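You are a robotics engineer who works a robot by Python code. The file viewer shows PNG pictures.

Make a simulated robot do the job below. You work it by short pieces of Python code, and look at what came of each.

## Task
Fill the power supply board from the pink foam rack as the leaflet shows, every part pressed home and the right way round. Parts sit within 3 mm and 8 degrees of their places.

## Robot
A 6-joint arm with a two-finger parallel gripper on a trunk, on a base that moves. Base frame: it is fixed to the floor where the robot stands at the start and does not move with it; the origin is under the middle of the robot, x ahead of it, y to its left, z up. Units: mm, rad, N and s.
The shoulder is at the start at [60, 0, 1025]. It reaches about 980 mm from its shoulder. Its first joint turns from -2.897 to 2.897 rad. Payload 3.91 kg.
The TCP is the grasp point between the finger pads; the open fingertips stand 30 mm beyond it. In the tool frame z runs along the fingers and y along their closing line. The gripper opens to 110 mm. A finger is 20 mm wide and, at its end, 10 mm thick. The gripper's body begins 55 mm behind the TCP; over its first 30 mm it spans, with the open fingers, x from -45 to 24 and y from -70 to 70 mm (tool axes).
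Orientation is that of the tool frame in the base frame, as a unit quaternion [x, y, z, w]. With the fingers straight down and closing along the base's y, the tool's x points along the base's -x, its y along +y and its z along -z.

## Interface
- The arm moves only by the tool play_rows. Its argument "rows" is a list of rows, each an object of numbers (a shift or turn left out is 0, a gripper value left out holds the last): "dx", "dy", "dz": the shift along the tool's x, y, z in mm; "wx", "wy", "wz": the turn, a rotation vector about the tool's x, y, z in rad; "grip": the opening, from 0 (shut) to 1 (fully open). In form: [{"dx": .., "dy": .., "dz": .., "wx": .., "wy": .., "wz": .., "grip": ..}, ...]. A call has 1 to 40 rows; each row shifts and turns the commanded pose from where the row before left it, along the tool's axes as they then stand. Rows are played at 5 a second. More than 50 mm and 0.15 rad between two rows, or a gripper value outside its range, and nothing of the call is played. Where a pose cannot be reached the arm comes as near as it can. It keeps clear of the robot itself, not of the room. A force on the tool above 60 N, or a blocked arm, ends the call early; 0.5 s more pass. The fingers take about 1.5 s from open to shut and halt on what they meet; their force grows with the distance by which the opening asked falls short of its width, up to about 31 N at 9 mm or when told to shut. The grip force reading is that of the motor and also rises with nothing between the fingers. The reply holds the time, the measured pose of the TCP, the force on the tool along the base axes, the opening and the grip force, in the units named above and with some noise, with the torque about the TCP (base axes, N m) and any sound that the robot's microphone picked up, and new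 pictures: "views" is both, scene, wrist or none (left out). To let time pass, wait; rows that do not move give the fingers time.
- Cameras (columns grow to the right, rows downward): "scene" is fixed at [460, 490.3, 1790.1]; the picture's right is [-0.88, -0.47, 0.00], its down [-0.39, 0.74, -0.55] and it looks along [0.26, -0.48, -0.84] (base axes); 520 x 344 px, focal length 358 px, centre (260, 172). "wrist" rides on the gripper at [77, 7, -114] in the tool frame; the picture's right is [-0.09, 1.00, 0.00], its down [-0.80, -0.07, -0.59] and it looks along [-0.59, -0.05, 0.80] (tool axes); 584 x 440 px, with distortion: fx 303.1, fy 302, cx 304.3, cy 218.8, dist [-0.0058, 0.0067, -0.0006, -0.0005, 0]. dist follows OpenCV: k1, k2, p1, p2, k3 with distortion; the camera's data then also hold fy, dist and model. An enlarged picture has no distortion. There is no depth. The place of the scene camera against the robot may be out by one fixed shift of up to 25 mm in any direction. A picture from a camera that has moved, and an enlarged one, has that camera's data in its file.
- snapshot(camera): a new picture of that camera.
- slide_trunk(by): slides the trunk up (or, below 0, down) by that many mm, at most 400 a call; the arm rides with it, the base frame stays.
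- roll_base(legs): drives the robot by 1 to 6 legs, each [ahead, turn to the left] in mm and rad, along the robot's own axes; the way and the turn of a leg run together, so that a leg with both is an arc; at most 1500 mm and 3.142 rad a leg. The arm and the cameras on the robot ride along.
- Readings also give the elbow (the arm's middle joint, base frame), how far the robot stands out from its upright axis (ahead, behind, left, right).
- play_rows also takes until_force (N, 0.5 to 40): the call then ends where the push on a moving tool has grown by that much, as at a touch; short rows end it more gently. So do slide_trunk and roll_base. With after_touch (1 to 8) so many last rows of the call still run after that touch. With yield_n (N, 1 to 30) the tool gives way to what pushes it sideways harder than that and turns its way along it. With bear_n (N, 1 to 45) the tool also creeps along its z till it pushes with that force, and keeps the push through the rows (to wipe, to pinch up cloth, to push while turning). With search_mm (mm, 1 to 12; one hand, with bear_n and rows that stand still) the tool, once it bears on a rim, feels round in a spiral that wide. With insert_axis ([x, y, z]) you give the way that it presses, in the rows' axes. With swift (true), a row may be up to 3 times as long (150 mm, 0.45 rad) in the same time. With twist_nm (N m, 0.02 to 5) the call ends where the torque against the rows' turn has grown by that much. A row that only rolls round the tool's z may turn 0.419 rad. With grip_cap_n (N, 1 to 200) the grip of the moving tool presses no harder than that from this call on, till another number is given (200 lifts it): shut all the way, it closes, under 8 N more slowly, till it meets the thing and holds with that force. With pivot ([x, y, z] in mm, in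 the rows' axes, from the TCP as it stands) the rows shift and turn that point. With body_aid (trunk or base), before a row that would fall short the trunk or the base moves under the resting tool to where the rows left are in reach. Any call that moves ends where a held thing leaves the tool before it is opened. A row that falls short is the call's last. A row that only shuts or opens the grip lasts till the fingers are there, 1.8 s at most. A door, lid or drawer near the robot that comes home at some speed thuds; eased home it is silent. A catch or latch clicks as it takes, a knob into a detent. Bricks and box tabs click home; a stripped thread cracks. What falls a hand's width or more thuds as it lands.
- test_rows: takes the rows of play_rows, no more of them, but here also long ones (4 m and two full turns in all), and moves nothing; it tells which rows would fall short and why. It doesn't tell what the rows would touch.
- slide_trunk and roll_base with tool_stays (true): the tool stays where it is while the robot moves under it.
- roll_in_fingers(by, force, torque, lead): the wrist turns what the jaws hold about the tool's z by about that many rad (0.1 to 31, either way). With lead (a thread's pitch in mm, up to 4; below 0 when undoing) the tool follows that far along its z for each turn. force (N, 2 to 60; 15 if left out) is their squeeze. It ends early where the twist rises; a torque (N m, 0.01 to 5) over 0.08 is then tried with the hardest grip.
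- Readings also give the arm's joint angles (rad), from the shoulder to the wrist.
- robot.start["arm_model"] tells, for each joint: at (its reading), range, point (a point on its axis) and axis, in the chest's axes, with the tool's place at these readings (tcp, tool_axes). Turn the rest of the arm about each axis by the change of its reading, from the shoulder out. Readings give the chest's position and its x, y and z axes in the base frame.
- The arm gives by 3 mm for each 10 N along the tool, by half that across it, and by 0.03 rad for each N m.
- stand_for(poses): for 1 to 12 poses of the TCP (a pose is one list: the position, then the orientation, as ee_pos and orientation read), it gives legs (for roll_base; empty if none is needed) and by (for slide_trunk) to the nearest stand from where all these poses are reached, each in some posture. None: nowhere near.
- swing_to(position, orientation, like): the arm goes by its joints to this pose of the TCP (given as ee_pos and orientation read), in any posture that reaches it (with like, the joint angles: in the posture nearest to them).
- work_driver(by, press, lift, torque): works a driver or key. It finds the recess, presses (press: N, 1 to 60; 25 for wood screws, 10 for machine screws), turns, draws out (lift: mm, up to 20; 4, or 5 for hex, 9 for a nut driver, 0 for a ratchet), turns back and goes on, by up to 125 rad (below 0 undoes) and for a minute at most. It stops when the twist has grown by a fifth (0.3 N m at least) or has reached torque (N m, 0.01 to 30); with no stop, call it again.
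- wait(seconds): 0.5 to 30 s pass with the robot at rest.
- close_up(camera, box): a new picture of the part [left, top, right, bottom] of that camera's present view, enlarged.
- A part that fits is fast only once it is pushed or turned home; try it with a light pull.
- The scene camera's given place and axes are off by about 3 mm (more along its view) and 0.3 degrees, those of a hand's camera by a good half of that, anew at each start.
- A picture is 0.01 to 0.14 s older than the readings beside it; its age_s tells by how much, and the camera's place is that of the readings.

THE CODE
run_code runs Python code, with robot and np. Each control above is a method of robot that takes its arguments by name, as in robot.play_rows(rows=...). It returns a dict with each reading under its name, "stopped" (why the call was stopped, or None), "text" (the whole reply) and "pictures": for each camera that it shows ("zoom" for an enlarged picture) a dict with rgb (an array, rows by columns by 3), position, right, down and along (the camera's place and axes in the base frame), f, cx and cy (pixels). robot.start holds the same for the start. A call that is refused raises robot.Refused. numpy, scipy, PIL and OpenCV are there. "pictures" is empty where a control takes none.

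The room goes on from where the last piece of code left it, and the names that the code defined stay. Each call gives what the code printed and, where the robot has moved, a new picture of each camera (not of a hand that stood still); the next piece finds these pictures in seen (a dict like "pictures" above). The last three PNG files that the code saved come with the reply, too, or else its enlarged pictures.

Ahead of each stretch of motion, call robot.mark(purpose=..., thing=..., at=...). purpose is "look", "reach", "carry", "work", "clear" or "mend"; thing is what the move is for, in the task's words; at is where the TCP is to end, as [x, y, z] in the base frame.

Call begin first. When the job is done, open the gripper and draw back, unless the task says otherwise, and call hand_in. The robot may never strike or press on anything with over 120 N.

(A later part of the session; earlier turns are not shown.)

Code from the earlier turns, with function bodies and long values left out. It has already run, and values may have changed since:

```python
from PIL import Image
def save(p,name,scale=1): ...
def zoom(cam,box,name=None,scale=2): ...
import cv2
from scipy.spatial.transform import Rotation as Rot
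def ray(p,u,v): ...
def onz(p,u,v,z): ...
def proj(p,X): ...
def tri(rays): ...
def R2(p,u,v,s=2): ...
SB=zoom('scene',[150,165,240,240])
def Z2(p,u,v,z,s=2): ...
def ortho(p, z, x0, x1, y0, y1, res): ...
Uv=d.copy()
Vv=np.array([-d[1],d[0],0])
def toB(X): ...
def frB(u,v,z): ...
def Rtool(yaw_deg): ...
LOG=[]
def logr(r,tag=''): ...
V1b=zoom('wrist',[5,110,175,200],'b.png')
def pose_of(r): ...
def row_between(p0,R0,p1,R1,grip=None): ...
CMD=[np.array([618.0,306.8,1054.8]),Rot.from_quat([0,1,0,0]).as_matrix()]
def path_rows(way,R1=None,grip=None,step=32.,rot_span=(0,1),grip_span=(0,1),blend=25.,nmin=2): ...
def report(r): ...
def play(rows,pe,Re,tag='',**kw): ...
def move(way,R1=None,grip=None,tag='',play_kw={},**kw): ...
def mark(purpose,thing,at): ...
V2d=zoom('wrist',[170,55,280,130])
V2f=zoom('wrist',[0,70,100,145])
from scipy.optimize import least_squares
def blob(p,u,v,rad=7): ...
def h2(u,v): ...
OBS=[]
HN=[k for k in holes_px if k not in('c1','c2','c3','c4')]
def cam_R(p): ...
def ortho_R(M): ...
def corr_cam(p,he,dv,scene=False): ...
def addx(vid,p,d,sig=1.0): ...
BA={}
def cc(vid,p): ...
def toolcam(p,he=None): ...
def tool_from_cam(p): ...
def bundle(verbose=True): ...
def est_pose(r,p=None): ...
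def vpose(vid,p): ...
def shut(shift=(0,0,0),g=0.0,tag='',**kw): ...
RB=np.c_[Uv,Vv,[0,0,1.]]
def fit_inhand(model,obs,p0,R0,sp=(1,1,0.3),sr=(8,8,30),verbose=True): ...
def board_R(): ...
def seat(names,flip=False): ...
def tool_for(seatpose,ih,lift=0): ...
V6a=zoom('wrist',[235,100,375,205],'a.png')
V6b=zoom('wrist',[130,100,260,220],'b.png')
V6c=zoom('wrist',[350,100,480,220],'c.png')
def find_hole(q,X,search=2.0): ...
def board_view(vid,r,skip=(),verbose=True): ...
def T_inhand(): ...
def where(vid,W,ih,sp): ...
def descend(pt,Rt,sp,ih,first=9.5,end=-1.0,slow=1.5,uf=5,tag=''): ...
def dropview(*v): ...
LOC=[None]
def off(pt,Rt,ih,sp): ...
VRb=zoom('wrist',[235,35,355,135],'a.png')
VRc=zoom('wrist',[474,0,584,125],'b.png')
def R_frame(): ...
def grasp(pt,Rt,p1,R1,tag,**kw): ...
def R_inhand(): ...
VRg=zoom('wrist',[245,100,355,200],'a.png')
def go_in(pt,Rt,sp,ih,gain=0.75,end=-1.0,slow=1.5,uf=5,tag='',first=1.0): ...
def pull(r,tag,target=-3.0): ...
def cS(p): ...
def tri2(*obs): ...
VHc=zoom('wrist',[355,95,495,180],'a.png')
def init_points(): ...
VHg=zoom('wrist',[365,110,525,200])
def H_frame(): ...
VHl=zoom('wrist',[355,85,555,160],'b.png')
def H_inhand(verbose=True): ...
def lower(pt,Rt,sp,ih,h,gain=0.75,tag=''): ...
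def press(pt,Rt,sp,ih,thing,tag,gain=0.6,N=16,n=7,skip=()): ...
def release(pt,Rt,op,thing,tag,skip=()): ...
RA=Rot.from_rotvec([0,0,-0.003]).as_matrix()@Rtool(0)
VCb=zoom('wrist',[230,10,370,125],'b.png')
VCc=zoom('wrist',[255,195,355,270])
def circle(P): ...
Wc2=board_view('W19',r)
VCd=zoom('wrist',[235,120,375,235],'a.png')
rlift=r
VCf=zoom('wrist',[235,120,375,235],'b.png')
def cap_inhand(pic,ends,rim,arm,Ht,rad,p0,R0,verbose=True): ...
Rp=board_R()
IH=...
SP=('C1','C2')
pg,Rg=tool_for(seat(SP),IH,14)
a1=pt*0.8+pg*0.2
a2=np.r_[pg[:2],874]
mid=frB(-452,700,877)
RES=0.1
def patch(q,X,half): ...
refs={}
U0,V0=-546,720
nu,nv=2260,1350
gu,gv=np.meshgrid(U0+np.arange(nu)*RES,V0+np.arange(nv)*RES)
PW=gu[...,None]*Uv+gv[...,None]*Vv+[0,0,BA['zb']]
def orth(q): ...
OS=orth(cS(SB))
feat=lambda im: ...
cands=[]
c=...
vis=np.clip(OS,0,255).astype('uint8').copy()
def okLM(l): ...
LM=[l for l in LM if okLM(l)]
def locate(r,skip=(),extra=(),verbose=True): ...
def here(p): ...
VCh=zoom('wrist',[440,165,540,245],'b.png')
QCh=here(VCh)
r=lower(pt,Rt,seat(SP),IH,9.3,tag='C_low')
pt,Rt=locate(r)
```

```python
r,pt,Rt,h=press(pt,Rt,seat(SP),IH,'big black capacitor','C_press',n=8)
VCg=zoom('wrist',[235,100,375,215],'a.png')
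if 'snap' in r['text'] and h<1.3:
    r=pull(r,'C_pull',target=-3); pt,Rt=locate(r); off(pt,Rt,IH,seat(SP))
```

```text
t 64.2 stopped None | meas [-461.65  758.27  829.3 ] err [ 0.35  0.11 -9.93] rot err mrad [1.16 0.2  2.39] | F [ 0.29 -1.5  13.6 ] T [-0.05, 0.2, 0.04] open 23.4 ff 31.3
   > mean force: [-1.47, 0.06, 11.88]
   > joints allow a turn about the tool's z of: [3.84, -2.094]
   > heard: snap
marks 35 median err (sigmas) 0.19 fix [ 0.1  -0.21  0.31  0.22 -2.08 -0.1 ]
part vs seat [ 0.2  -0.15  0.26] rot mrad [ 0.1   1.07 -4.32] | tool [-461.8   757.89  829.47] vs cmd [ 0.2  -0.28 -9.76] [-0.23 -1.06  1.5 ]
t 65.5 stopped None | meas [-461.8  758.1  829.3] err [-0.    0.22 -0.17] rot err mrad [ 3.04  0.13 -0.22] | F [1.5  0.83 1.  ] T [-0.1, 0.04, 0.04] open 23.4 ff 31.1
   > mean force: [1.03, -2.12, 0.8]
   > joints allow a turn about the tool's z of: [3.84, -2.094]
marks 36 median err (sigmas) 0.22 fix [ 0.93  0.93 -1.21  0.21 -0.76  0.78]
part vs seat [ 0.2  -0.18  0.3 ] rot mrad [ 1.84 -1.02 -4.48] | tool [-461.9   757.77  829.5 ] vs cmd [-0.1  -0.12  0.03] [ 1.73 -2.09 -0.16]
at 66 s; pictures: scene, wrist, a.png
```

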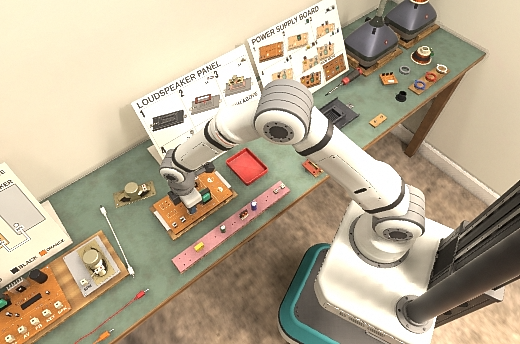

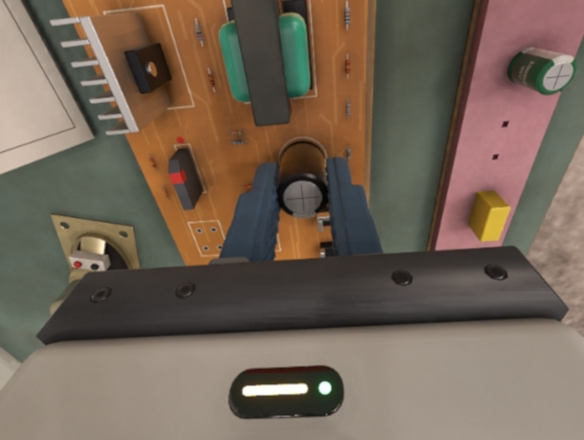

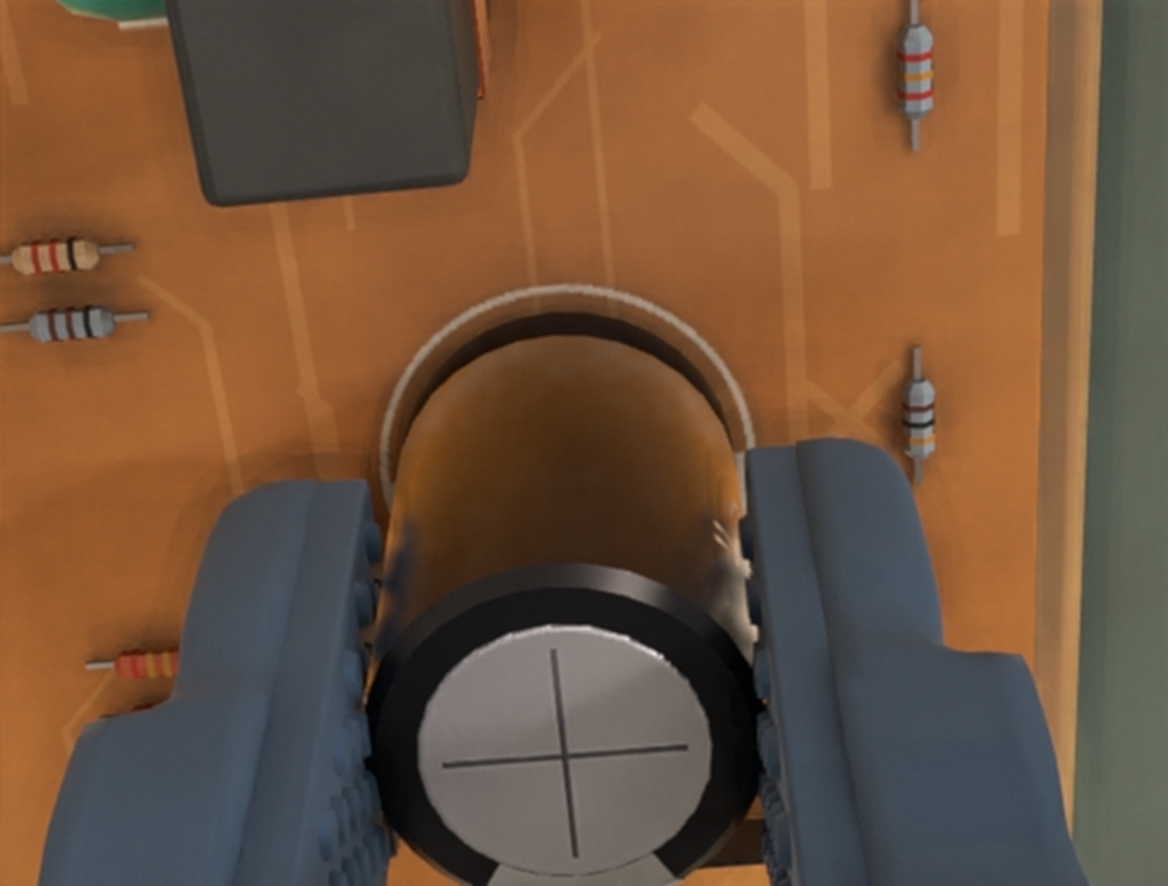

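```python
CMD[0],CMD[1]=pt,Rt
r=play([dict(dz=-1.8),dict(dz=0.0),dict(dz=0.0),dict(dz=0.0)],pt,Rt,'C_pull2')
pt,Rt=locate(r); off(pt,Rt,IH,seat(SP))
held=(pt+Rt@IH[0]-seat(SP)[0])[2]<0.8
QRb=cc('W11',VRb); Q2d=cc('W2',V2d)
for n,obs in [('top far right',[(QRb,(728,761)),(Q2d,(709,500)),(QCh,(467,350))]),('top near right',[(QRb,(486,782)),(Q2d,(679,358)),(QCh,(675,340))]),('top far left',[(QRb,(678,142)),(Q2d,(1017,473)),(QCh,(362,716))]),('top near left',[(QRb,(410,172)),(Q2d,(993,323)),(QCh,(553,702))])]:
    X,e=tri([R2(q,*uv) for q,uv in obs]); print(n,toB(X),np.round(e,2))
if held:
    pt,Rt=release(pt,Rt,36,'big black capacitor','C_open')
    tg=frB(-511.6,643.0,807.0)
    mark('reach','yellow capacitor',tg)
    r=move([np.r_[pt[:2],872],np.r_[tg[:2],858],tg],RA,grip=26/110,tag='Y_reach',step=24,grip_span=(0.35,1),blend=20)
    pt,Rt=locate(r); print(toB(pt),toB(Rot.from_matrix(Rt@RA.T).as_rotvec())*1000)
    VYa=zoom('wrist',[245,120,355,220],'a.png'); QYa=here(VYa)
```

```text
t 66.4 stopped None | meas [-461.8  758.1  829.3] err [ 0.1   0.34 -0.2 ] rot err mrad [ 1.3   2.22 -0.05] | F [ 1.87  1.52 -3.7 ] T [-0.14, -0.07, 0.03] open 23.4 ff 30.6
   > mean force: [1.56, -2.7, -3.91]
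   > joints allow a turn about the tool's z of: [3.84, -2.094]
marks 35 median err (sigmas) 0.22 fix [ 0.89  0.99 -1.29  0.26 -0.81  0.8 ]
part vs seat [ 0.2  -0.19  0.3 ] rot mrad [ 2.15 -1.24 -4.56] | tool [-461.91  757.75  829.51] vs cmd [-0.01 -0.02  0.  ] [ 0.3  -0.22 -0.08]
top far right [-498.11  648.79  790.83] [0.2  0.13 0.16]
top near right [-498.26  637.2   791.11] [0.1  0.12 0.04]
top far left [-524.78  648.75  791.22] [0.17 0.05 0.22]
top near left [-524.74  637.08  791.  ] [0.18 0.1  0.09]
t 67.6 stopped None | meas [-462.    758.34  829.1 ] err [-0.09  0.6  -0.41] rot err mrad [1.   2.45 1.14] | F [-1.04 -0.64 -1.2 ] T [-0.01, 0.0, 0.02] open 35.5 ff 0.0
   > mean force: [-0.14, -0.38, -0.24]
   > joints allow a turn about the tool's z of: [3.84, -2.094]
marks 30 median err (sigmas) 0.24 fix [ 0.94  0.99 -1.28  0.04 -0.57  0.64]
t 70.6 stopped None | meas [-511.51  642.62  809.6 ] err [ 0.09 -0.38  2.6 ] rot err mrad [-3.32  2.24  2.78] | F [ 0.63 -0.5  -0.1 ] T [0.02, -0.01, -0.02] open 25.3 ff 0.1
   > joints allow a turn about the tool's z of: [3.665, -2.269]
marks 27 median err (sigmas) 0.25 fix [ 1.28  0.82  0.2  -0.24 -0.47  0.38]
[-511.39  642.87  809.04] [-1.97  3.25  2.39]
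at 71 s; pictures: scene, wrist, a.png
```

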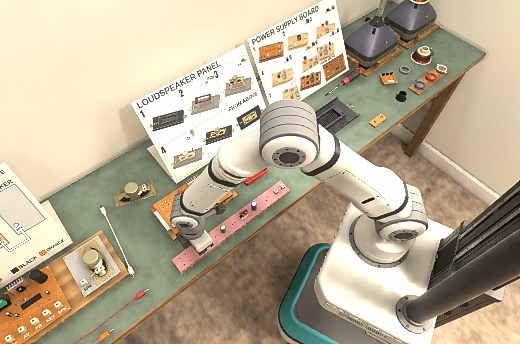

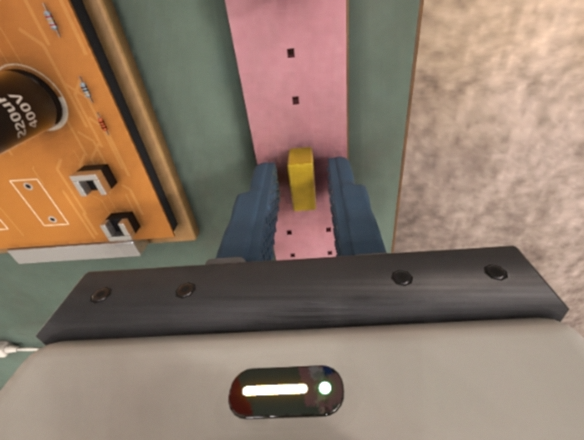

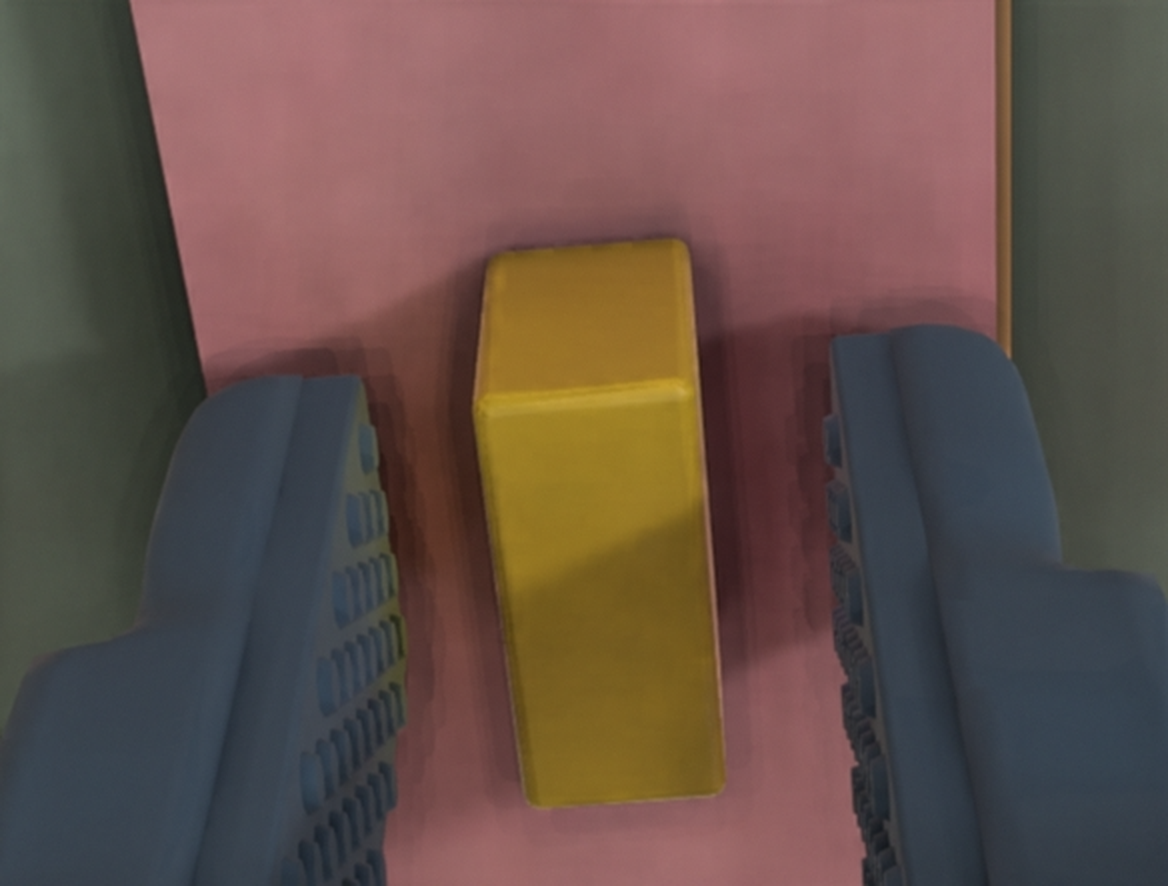

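```python
cY=frB(-511.47,642.95,BA['zb']-9.6)
fY={'a':((524,808),791.0),'b':((726,794),791.0),'c':((474,400),791.0),'d':((696,382),791.0),'e':((486,254),cY[2]),'f':((688,238),cY[2])}
mY={k:board_R().T@(Z2(QYa,*uv,z)-cY) for k,(uv,z) in fY.items()}; print({k:np.round(v,2).tolist() for k,v in mY.items()})
VYc=zoom('wrist',[50,150,160,250],'c.png'); QYc=here(VYc)
CMD[0],CMD[1]=pt,Rt; ptY,RtY=pt,Rt
r=shut(tag='Y_shut')
ptY,RtY=locate(r)
mark('carry','yellow capacitor',seat(('y1','y2'))[0]+[0,0,37])
CMD[0],CMD[1]=ptY,RtY
r=move([CMD[0]+[0,0,36]],tag='Y_lift',step=15); rlift=r
VYb=zoom('wrist',[245,120,355,220],'a.png')
```

```text
{'a': [-13.11, 6.06, 19.61], 'b': [-13.13, -5.88, 19.61], 'c': [13.48, 5.85, 19.61], 'd': [13.51, -5.97, 19.61], 'e': [13.18, 6.05, 0.0], 'f': [13.15, -5.91, 0.0]}
t 71.4 stopped None | meas [-511.58  642.81  809.3 ] err [-0.19 -0.07  0.26] rot err mrad [-1.35 -1.02  0.39] | F [ 0.52 -0.76  0.  ] T [0.02, 0.02, -0.01] open 10.9 ff 30.9
   > mean force: [0.0, 0.09, 0.03]
   > joints allow a turn about the tool's z of: [3.665, -2.269]
marks 27 median err (sigmas) 0.19 fix [ 1.17  0.78  0.23 -0.27 -0.64  0.27]
t 72.7 stopped None | meas [-511.9   642.79  845.6 ] err [-0.48 -0.3   0.73] rot err mrad [-1.37 -0.98  0.6 ] | F [-0.45  1.11  0.2 ] T [0.01, 0.03, -0.04] open 10.9 ff 31.2
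   > joints allow a turn about the tool's z of: [3.665, -2.269]
at 73 s; pictures: scene, wrist, c.png, a.png
```

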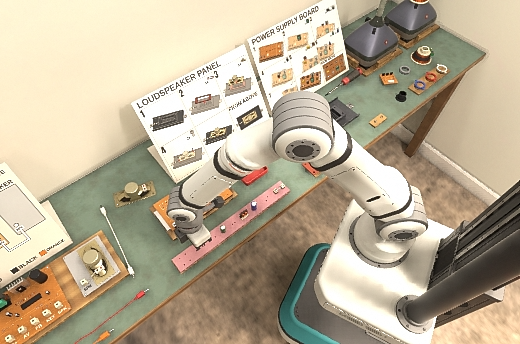

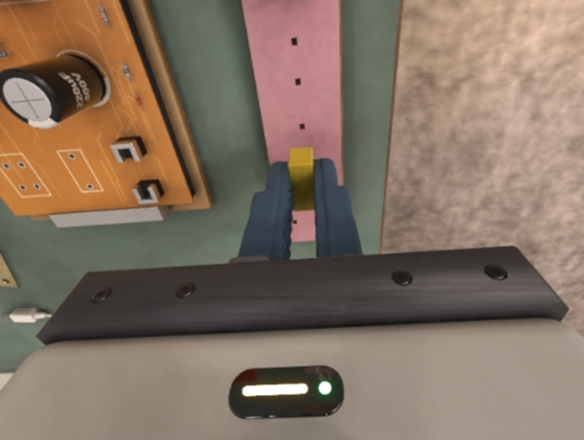

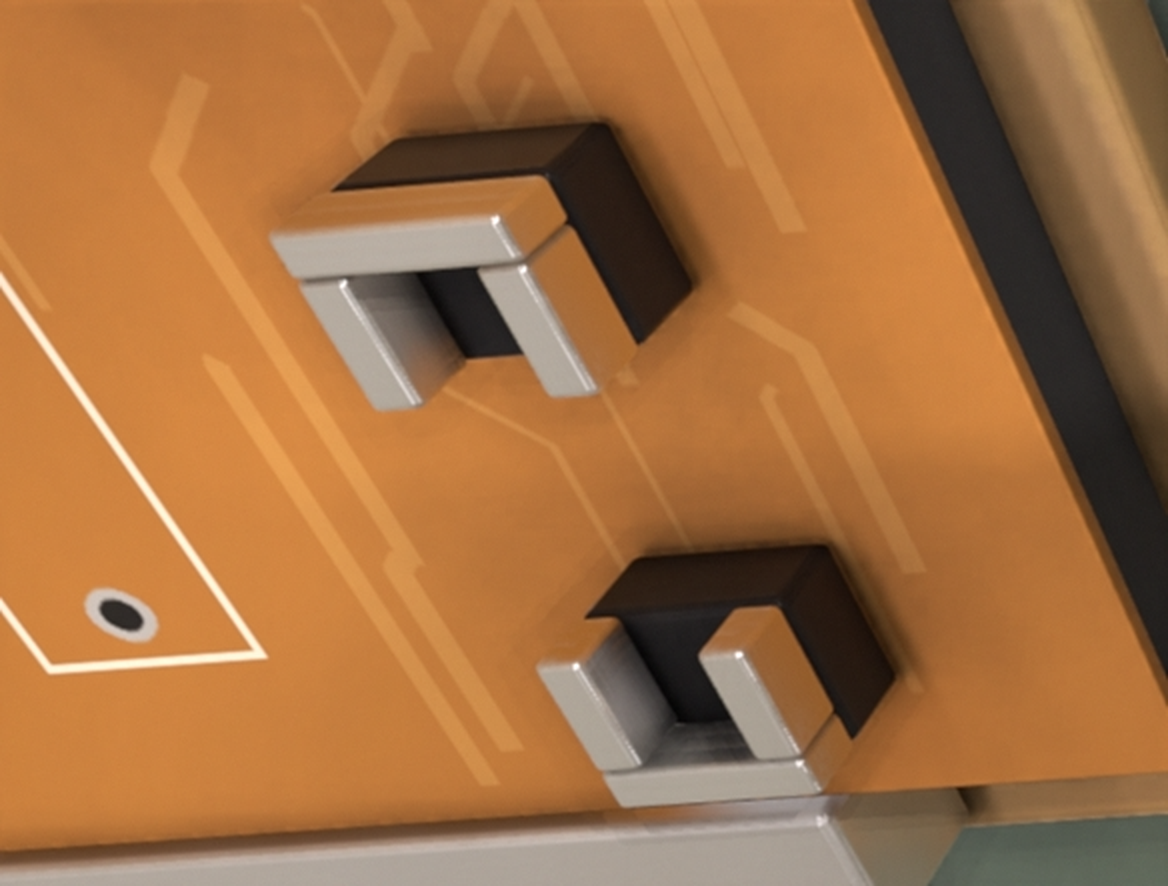

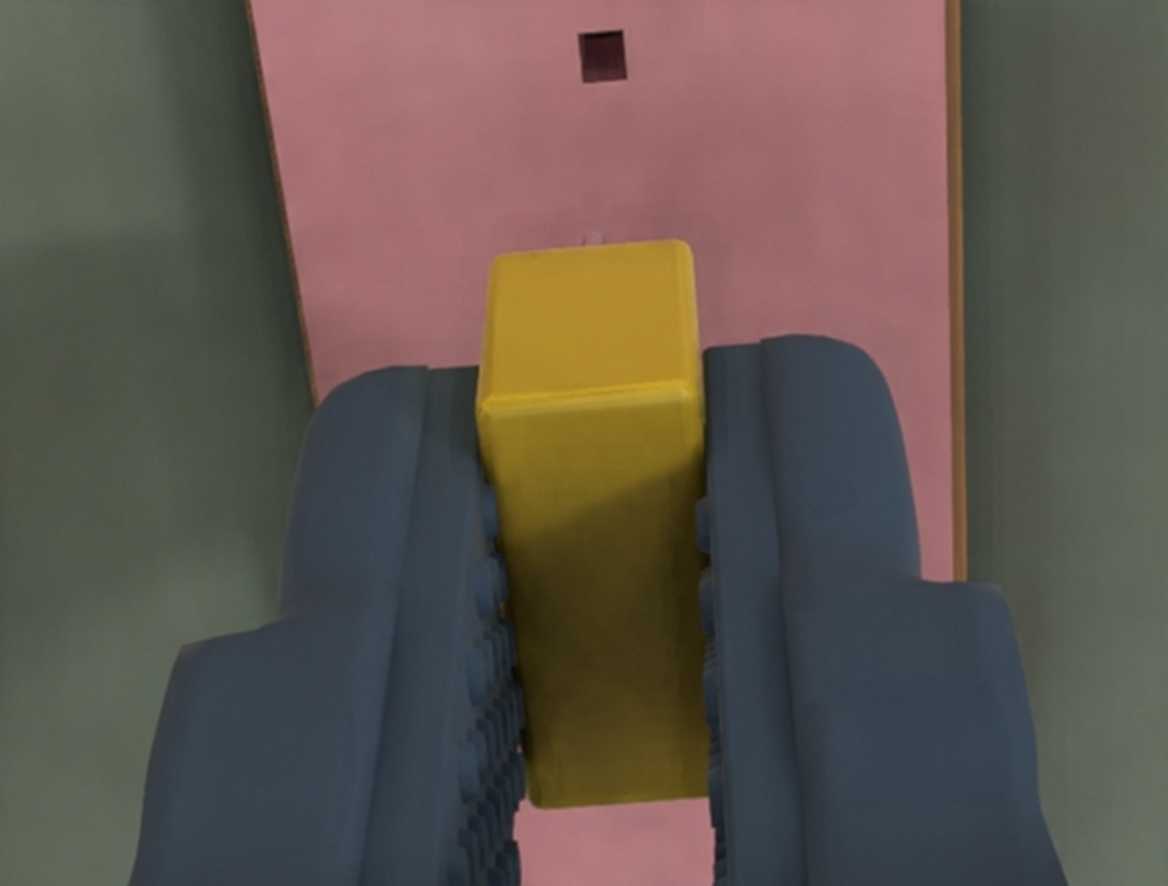

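```python
IH=fit_inhand(mY,[(VYb,'a',(528,809)),(VYb,'c',(477,401)),(VYb,'d',(700,383)),(VYb,'e',(491,255)),(VYb,'f',(692,238))],RtY.T@(cY-ptY),RtY.T@board_R(),sr=(6,2,10)); print(IH[0])
o,d=R2(toolcam(VYb,BA['he']),593,239); o=IH[1].T@(o-IH[0]); d=IH[1].T@d
print('pin tip',o+d*(-7.13-o[2])/d[2])
SP=('y1','y2')
pg,Rg=tool_for(seat(SP),IH,14); print(toB(pg),toB(Rot.from_matrix(Rg@Rtool(0).T).as_rotvec())*1000)
pt,Rt=locate(rlift); CMD[0],CMD[1]=pt,Rt
mark('carry','yellow capacitor',pg-[0,0,14])
a1=pt*0.75+pg*0.25; a1[2]=860; a2=np.r_[pg[:2],860]
r=move([a1,a2,pg],Rg,tag='Y_hover',step=24,blend=14)
pt,Rt=locate(r); off(pt,Rt,IH,seat(SP))
r=lower(pt,Rt,seat(SP),IH,9.3,gain=0.7,tag='Y_low')
pt,Rt=locate(r); off(pt,Rt,IH,seat(SP))
VYd=zoom('wrist',[245,100,355,200],'a.png')
```

```text
in-hand change [-0.01  0.07  0.01 -2.99  0.12 -1.71] res [ 0.   0.   0.3 -0.  -0.1 -0.1 -0.4 -0.2  0.2  0.3]
[ 0.05  0.13 37.49]
pin tip [10.58  0.29 -7.13]
[-514.14  788.2   832.48] [ 1.03  3.33 -2.53]
marks 41 median err (sigmas) 0.19 fix [-1.   -0.06  1.51 -0.57 -2.21 -0.43]
t 75.2 stopped None | meas [-514.89  787.45  832.4 ] err [-0.75 -0.75 -0.08] rot err mrad [ 5.62 -0.59 -7.69] | F [ 0.11  0.26 -0.6 ] T [0.01, 0.01, -0.01] open 10.9 ff 30.5
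   > joints allow a turn about the tool's z of: [3.84, -2.094]
marks 40 median err (sigmas) 0.24 fix [-0.8  -0.57 -0.26  0.54 -1.34  0.67]
part vs seat [-0.39 -0.76 14.7 ] rot mrad [ 6.32 -1.   -6.82] | tool [-514.57  787.19  833.18] vs cmd [-0.43 -1.    0.7 ] [ 6.32 -1.   -6.82]
t 75.9 stopped None | meas [-514.34  788.21  827.6 ] err [-0.07  0.31 -0.18] rot err mrad [-2.3   8.61  4.36] | F [ 0.3 -0.2 -0.7] T [-0.02, -0.02, -0.02] open 10.9 ff 31.3
   > joints allow a turn about the tool's z of: [3.84, -2.094]
marks 35 median err (sigmas) 0.22 fix [-0.73  1.15 -0.    0.79 -1.54  0.34]
part vs seat [-0.25  0.79  8.87] rot mrad [-1.95  6.49  2.67] | tool [-514.14  789.06  827.35] vs cmd [ 0.12  1.16 -0.43] [-3.84  6.79  4.72]
at 76 s; pictures: scene, wrist, a.png
```

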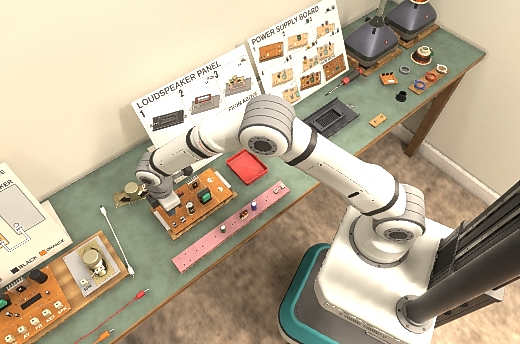

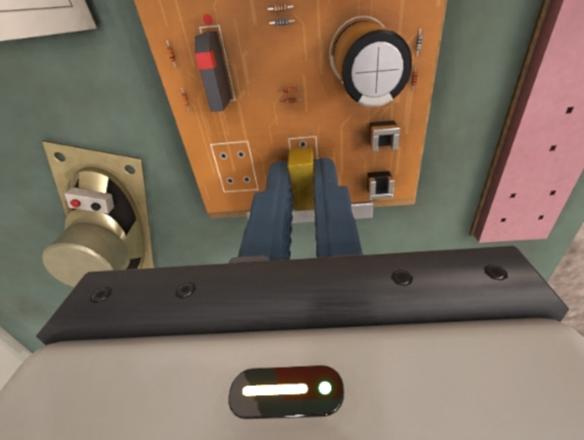

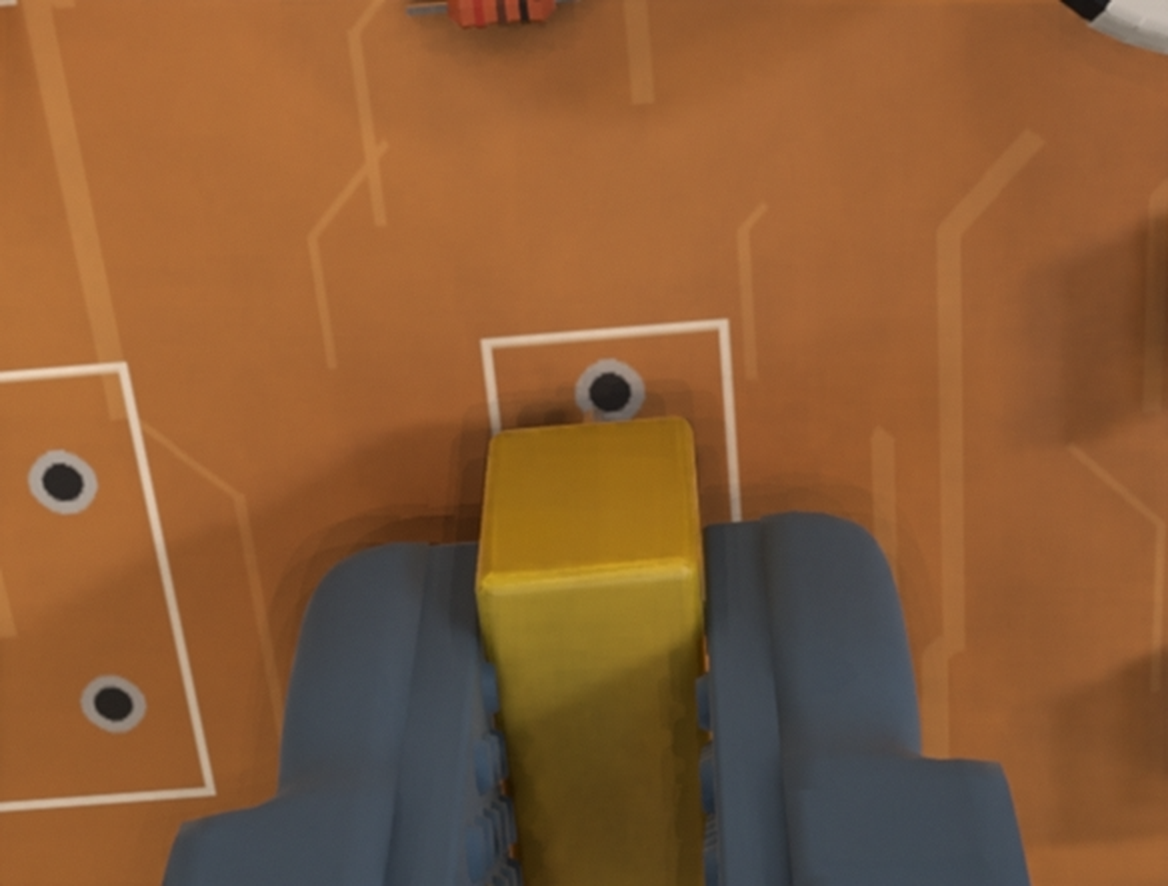

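```python
IH=(IH[0]+IH[1]@np.array([-0.2,0.15,0]),IH[1])
r=lower(pt,Rt,seat(SP),IH,8.2,gain=0.7,tag='Y_low2')
pt,Rt=locate(r); off(pt,Rt,IH,seat(SP))
VYd=zoom('wrist',[245,100,355,200],'a.png')
e=pt+Rt@IH[0]-seat(SP)[0]
if np.linalg.norm(e[:2])<0.55:
    r,pt,Rt,h=press(pt,Rt,seat(SP),IH,'yellow capacitor','Y_press',n=7)
    VYe=zoom('wrist',[245,100,355,200],'b.png')
    if 'snap' in r['text'] and h<1.3:
        r=pull(r,'Y_pull',target=-5); pt,Rt=locate(r); off(pt,Rt,IH,seat(SP))
```

```text
t 76.7 stopped None | meas [-511.94  788.43  826.  ] err [ 2.06  0.08 -0.68] rot err mrad [ 0.1  -8.05  1.5 ] | F [-0.87  0.29 -0.1 ] T [0.0, 0.0, -0.01] open 10.9 ff 31.4
   > joints allow a turn about the tool's z of: [3.84, -2.094]
marks 33 median err (sigmas) 0.18 fix [-0.28 -1.04  0.1   1.79 -1.61 -0.71]
part vs seat [ 1.5  -0.44  8.37] rot mrad [-0.71 -7.96  2.98] | tool [-512.73  787.63  826.85] vs cmd [ 1.27 -0.72  0.17] [-0.12 -9.9   2.19]
at 77 s; pictures: scene, wrist, a.png
```

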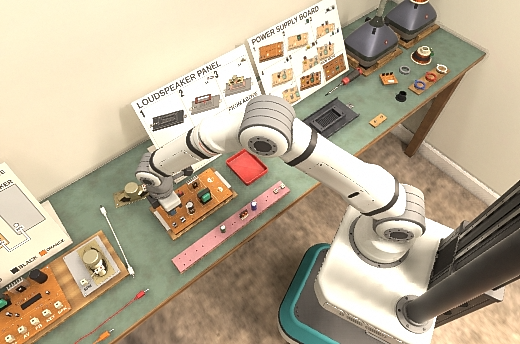

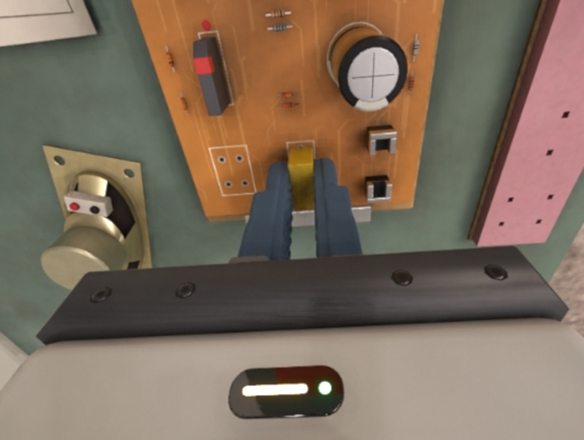

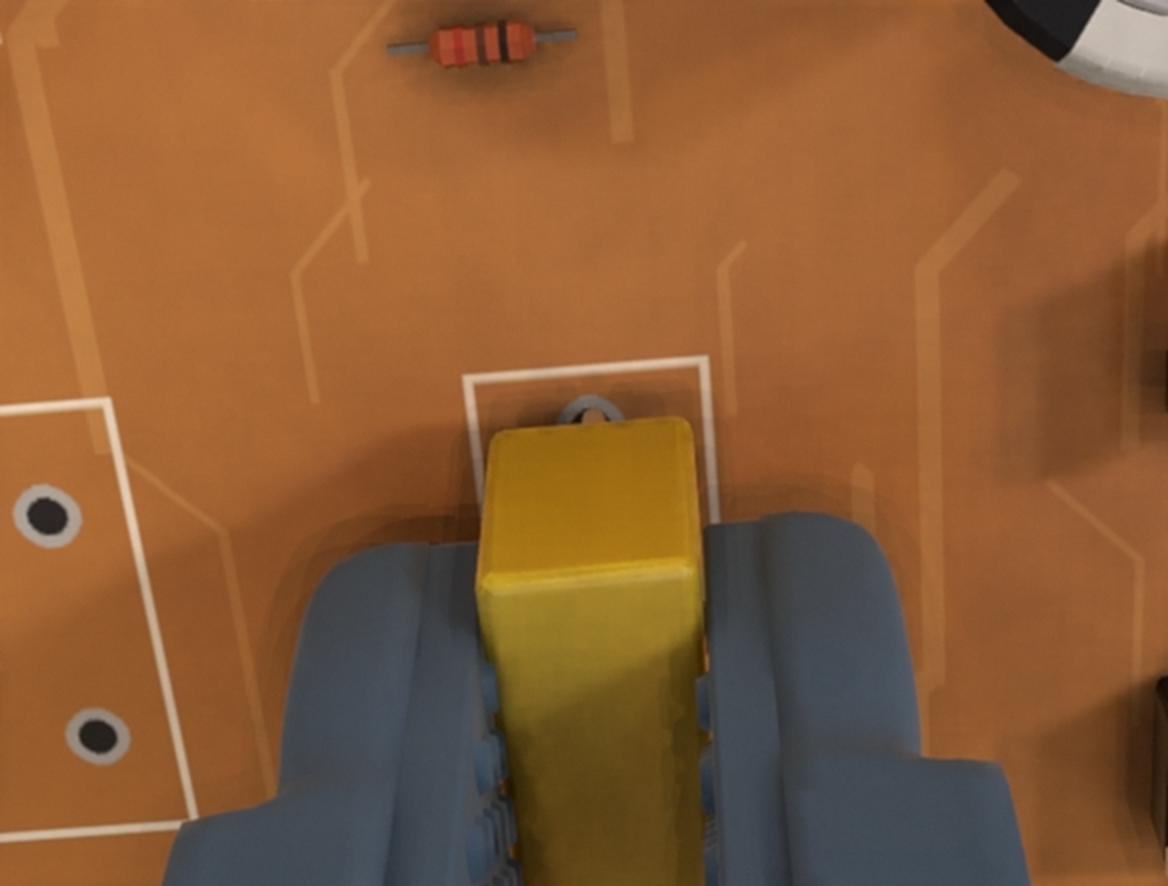

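```python
AM=robot.start['arm_model']; JI=[0,1,3,4,5,6]
def fk(q):
    T=np.eye(4); axes=[];pts=[]
    for j in JI:
        a=np.array(AM['axis'][j]); a=a/np.linalg.norm(a); p=np.array(AM['point'][j])
        axes.append(T[:3,:3]@a); pts.append(T[:3,:3]@p+T[:3,3])
        Rj=Rot.from_rotvec(a*(q[j]-AM['at'][j])).as_matrix(); M=np.eye(4); M[:3,:3]=Rj; M[:3,3]=p-Rj@p; T=T@M
    tcp=T[:3,:3]@np.array(AM['tcp'])+T[:3,3]
    J=np.array([np.r_[np.cross(a,tcp-p),a] for a,p in zip(axes,pts)]).T
    return tcp,J
def dq(q,dpB,drB): return np.linalg.solve(fk(q)[1],np.r_[RB@np.array(dpB),RB@np.array(drB)/1000])*1000
tags=[t for t,_ in LOG]
data={'R_low':((-0.84,0.58,-0.06),(1.8,0.07,-2.84)),'H_low':((0.3,-0.35,-0.55),(1.46,3.32,0.8)),'C_low':((0.18,0.6,0.73),(0.25,1.66,-6.56)),'Y_low':((0.12,1.16,-0.43),(-3.84,6.79,4.72)),'Y_low2':((1.27,-0.72,0.17),(-0.12,-9.9,2.19))}
for t,(ep,er) in data.items():
    i=tags.index(t); q=np.array(LOG[i][1]['joint angles']); qp=np.array(LOG[i-1][1]['joint angles']); qpp=np.array(LOG[i-2][1]['joint angles'])
    ex=dq(q,ep,er); act=(q-qp)[JI]*1000
    print(t,'read dq',act,' excess',ex,' => asked',act-ex,'| before',np.sign((qp-qpp)[JI]))
```

```text
R_low read dq [ -2.  16.  -2.   4. -22.  -2.]  excess [-0.94  1.36 -2.65 -1.32 -0.26  4.71]  => asked [ -1.06  14.64   0.65   5.32 -21.74  -6.71] | before [ 1.  1. -1. -1.  1. -1.]
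H_low read dq [ -2.   3.   8.  -2. -15.   0.]  excess [ 0.95 -1.07  4.18  3.21 -5.98 -4.07]  => asked [-2.95  4.07  3.82 -5.21 -9.02  4.07] | before [-1.  1. -1.  1.  1.  1.]
C_low read dq [ 1.  5. -1.  0. -2.  7.]  excess [ 1.33 -1.04 -0.55  1.81  0.39  3.85]  => asked [-0.33  6.04 -0.45 -1.81 -2.39  3.15] | before [ 1.  1. -1.  1.  1. -1.]
Y_low read dq [  5.  12.  -5.  12.  -5. -23.]  excess [  3.93   1.86  -2.4   10.91  -0.63 -16.3 ]  => asked [ 1.07 10.14 -2.6   1.09 -4.37 -6.7 ] | before [ 1.  1. -1. -1.  1. -1.]
Y_low2 read dq [ -4.   0.   1. -15.   7.  12.]  excess [ -1.68  -0.38   0.25 -10.6    6.51   6.91]  => asked [-2.32  0.38  0.75 -4.4   0.49  5.09] | before [ 1.  1. -1.  1. -1. -1.]
at 77 s; pictures: none, as the robot has not moved
```

```python
def nudge(pt,Rt,sp,ih,h,gain=0.75,tag=''):
    CMD[0],CMD[1]=pt,Rt
    e=pt+Rt@ih[0]-sp[0]
    return move([pt+np.r_[-gain*e[:2],h-e[2]]],tag=tag,step=4)
r=nudge(pt,Rt,seat(SP),IH,8.0,gain=0.7,tag='Y_low3')
pt,Rt=locate(r); off(pt,Rt,IH,seat(SP))
VYd=zoom('wrist',[245,100,355,200],'a.png')
e=pt+Rt@IH[0]-seat(SP)[0]
if np.linalg.norm(e[:2])<0.7:
    r,pt,Rt,h=press(pt,Rt,seat(SP),IH,'yellow capacitor','Y_press',n=7,gain=0.5)
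    VYe=zoom('wrist',[245,100,355,200],'b.png')
    if 'snap' in r['text'] and h<1.3:
        r=pull(r,'Y_pull',target=-5); pt,Rt=locate(r); off(pt,Rt,IH,seat(SP))
```

```text
t 77.4 stopped None | meas [-513.71  788.25  826.1 ] err [ 0.08  0.31 -0.38] rot err mrad [-0.9   0.19 -0.68] | F [-0.44 -1.58  0.2 ] T [0.02, 0.03, -0.03] open 10.9 ff 31.3
   > joints allow a turn about the tool's z of: [3.84, -2.094]
marks 31 median err (sigmas) 0.16 fix [-0.11  0.36  0.45  0.03 -3.54 -0.21]
part vs seat [ 0.71 -0.01  7.39] rot mrad [-2.8  -8.16  2.39] | tool [-513.54  788.14  825.87] vs cmd [ 0.25  0.2  -0.61] [-2.09 -0.21 -0.6 ]
at 77 s; pictures: scene, wrist, a.png
```

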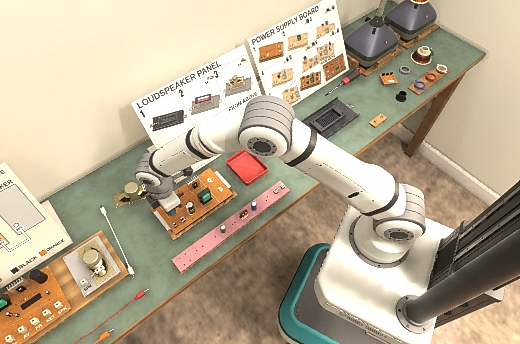

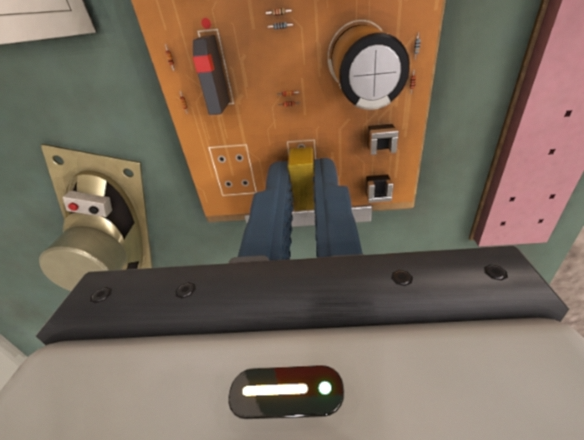

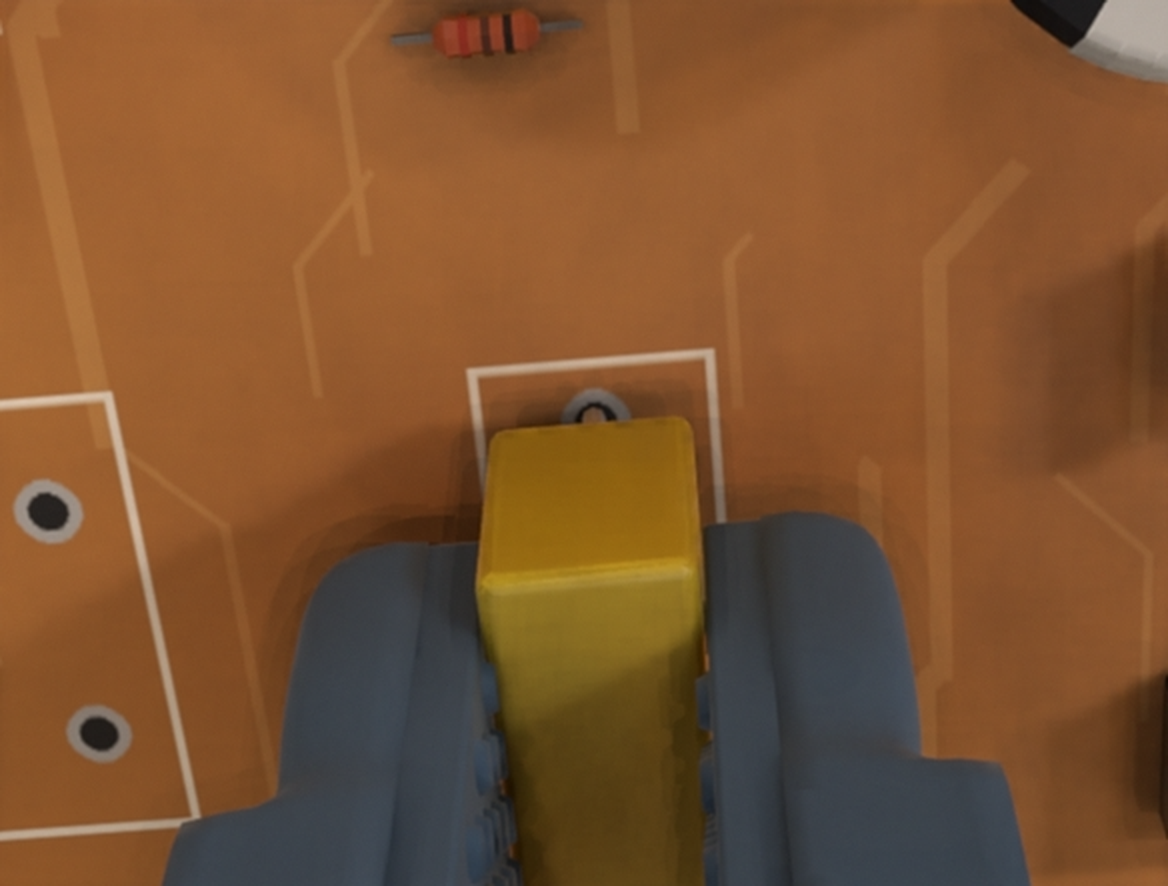

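```python
r,pt,Rt,h=press(pt,Rt,seat(SP),IH,'yellow capacitor','Y_press',n=7,gain=0.4)
VYe=zoom('wrist',[245,100,355,200],'a.png')
if 'snap' in r['text'] and h<1.3:
    r=pull(r,'Y_pull',target=-5); pt,Rt=locate(r); off(pt,Rt,IH,seat(SP))
# the choke from earlier pictures
for k in('KNR','KFR','KNL','KFL'): print(k,toB(BA['H'][k]))
Qc=cc('W14',VHc);Qb=cc('W18',VCb);Qf=cc('W2',V2f);Ql=cc('W17',VHl);Q1=cc('W1',V1b)
for n,obs in [('base near right top',[(Qc,(577,240)),(Qb,(639,342)),(Qf,(739,275))]),('base near left',[(Qc,(938,213)),(Qb,(672,768)),(Qf,(1045,240))]),('base far right',[(Qc,(552,472)),(Qb,(352,377))]),
              ('coil near right top',[(Qc,(760,372)),(Qb,(585,537)),(Qf,(712,378))]),('coil near left top',[(Qc,(916,360)),(Qb,(600,722)),(Qf,(843,367))])]:
    X,e=tri([R2(q,*uv) for q,uv in obs]); print(n,toB(X),np.round(e,2))
print([toB(BA['H'][k]) for k in('ch1','ch2','ch3','ch4')])
save(VHg,'b.png',2)
```

```text
t 79.2 stopped None | meas [-515.06  787.59  817.4 ] err [-1.24 -0.55 -8.47] rot err mrad [3.42 3.72 2.7 ] | F [ 3.36 -2.95 14.8 ] T [0.05, 0.08, -0.01] open 10.9 ff 31.4
   > mean force: [-2.43, -0.72, 11.71]
   > joints allow a turn about the tool's z of: [3.84, -2.094]
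   > heard: snap
marks 28 median err (sigmas) 0.25 fix [-0.19  0.92  0.02  0.15 -2.01 -0.21]
part vs seat [-0.12 -0.01  0.05] rot mrad [ 0.19 -3.43  2.48] | tool [-514.18  788.02  818.53] vs cmd [-0.36 -0.12 -7.34] [2.99 4.73 0.1 ]
t 80.5 stopped None | meas [-515.19  787.65  817.5 ] err [-1.   -0.38 -1.03] rot err mrad [-1.8  -4.33 -0.18] | F [ 1.31 -1.09 -1.2 ] T [0.01, 0.02, -0.04] open 10.9 ff 31.2
   > mean force: [-0.74, 0.05, -2.05]
   > joints allow a turn about the tool's z of: [3.84, -2.094]
marks 28 median err (sigmas) 0.22 fix [ 0.04  0.2   0.34 -0.64 -1.24 -1.48]
part vs seat [-0.12 -0.02  0.13] rot mrad [-2.1  -7.6   2.08] | tool [-514.35  788.11  818.6 ] vs cmd [-0.16  0.08  0.08] [-2.29 -4.17 -0.41]
KNR [-330.37  640.07  796.29]
KFR [-330.46  645.49  796.58]
KNL [-358.03  639.94  796.78]
KFL [-357.91  645.42  797.25]
base near right top [-331.16  633.84  773.96] [0.37 0.42 0.31]
base near left [-357.36  633.8   774.26] [0.09 0.09 0.07]
base far right [-331.54  651.76  774.31] [0.16 0.16]
coil near right top [-338.63  637.93  791.89] [0.24 0.3  0.11]
coil near left top [-349.19  638.05  791.89] [0.05 0.15 0.12]
[array([-522.15,  833.16,  780.99]), array([-506.13,  833.14,  780.99]), array([-506.14,  823.12,  780.99]), array([-522.16,  823.14,  780.99])]
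at 81 s; pictures: scene, wrist, a.png, b.png
```

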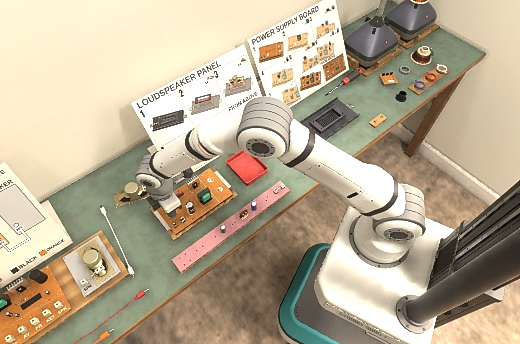

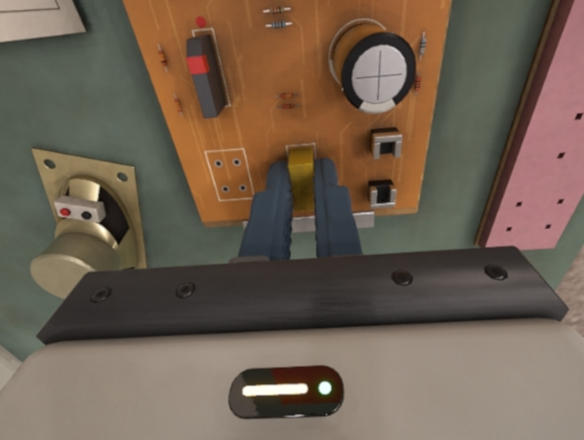

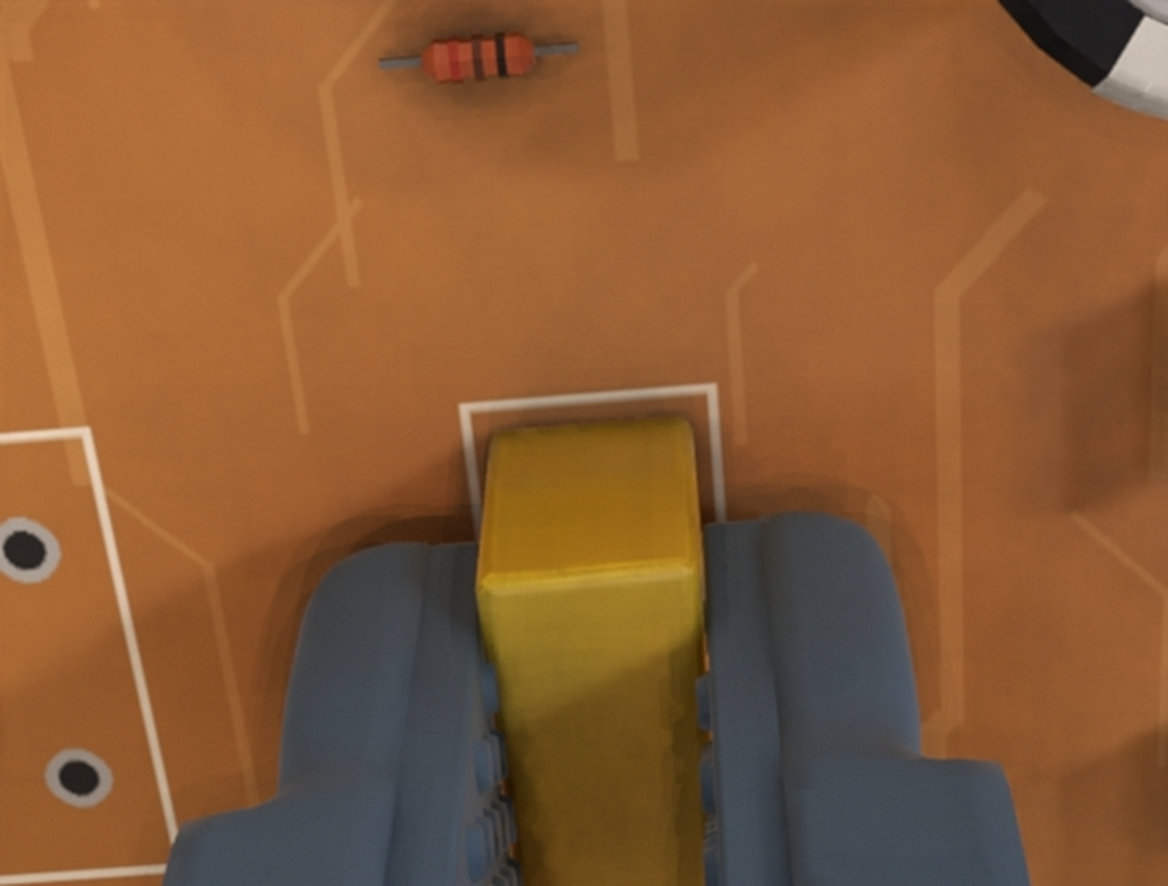

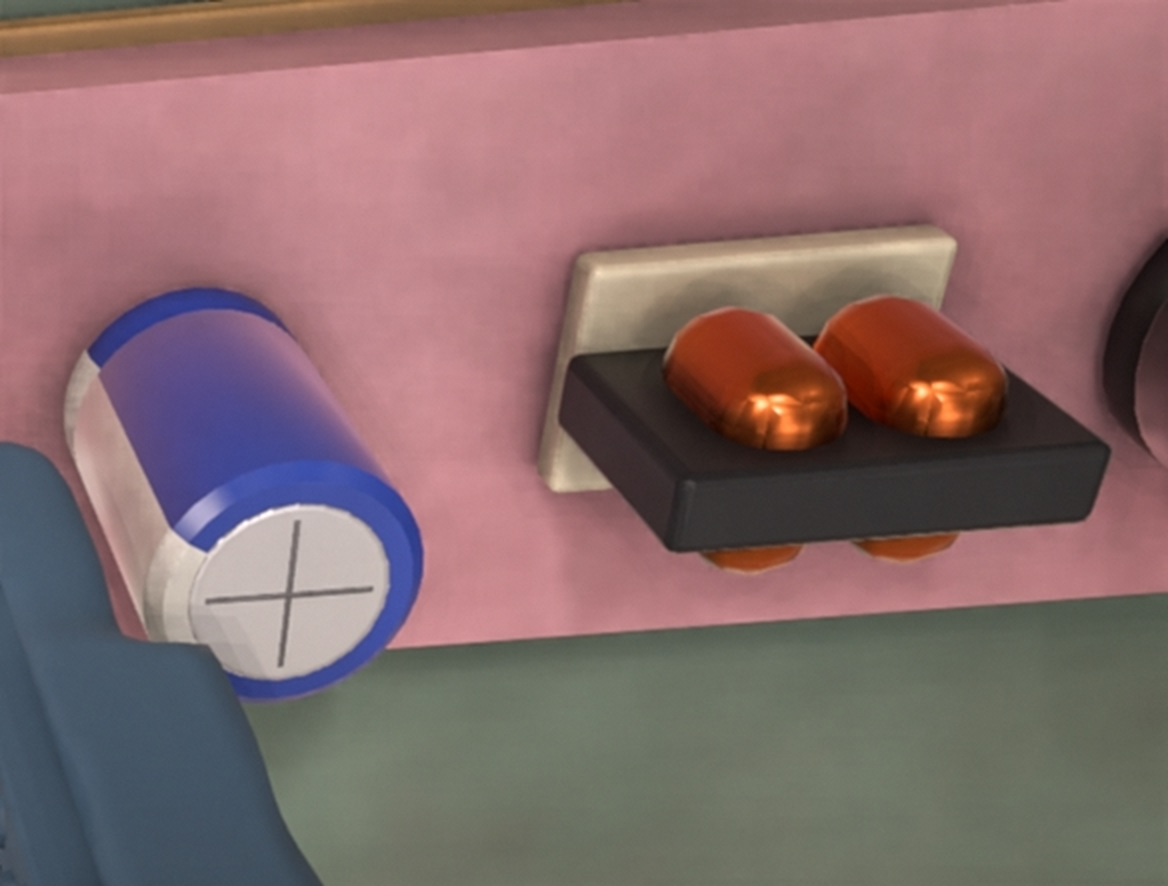

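```python
pt,Rt=release(pt,Rt,24,'yellow capacitor','Y_open')
cK=frB(-344.2,642.75,BA['zb']-9.6)
tg=np.r_[cK[:2],808.0]
mark('reach','choke',tg)
r=move([np.r_[pt[:2],876],np.r_[tg[:2],868],tg],RA,grip=30/110,tag='K_reach',step=27,grip_span=(0.25,1),blend=22)
pt,Rt=locate(r); print(toB(pt),toB(Rot.from_matrix(Rt@RA.T).as_rotvec())*1000)
VKa=zoom('wrist',[245,120,355,220],'a.png'); QKa=here(VKa)
VKb=zoom('wrist',[235,20,355,120],'b.png'); QKb=here(VKb)
```

```text
t 81.3 stopped None | meas [-514.12  789.27  820.1 ] err [0.23 1.16 1.5 ] rot err mrad [-1.17  0.95  0.23] | F [ 0.84 -0.2  -0.2 ] T [-0.01, 0.02, 0.01] open 24.1 ff 0.1
   > mean force: [-0.8, 0.31, -0.83]
   > joints allow a turn about the tool's z of: [3.84, -2.094]
marks 31 median err (sigmas) 0.31 fix [ 0.4  -0.1  -1.08 -0.53 -0.63  1.08]
t 84.8 stopped None | meas [-345.42  643.11  805.9 ] err [-1.22  0.36 -2.1 ] rot err mrad [1.12 1.66 1.12] | F [1.22 0.17 0.4 ] T [0.01, 0.0, 0.05] open 29.6 ff 0.0
   > joints allow a turn about the tool's z of: [4.014, -1.92]
marks 37 median err (sigmas) 0.12 fix [ 0.35  0.31  0.91  0.24 -0.55  0.14]
[-346.04  642.53  805.64] [ 1.   -1.07  2.2 ]
at 85 s; pictures: scene, wrist, a.png, b.png
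```

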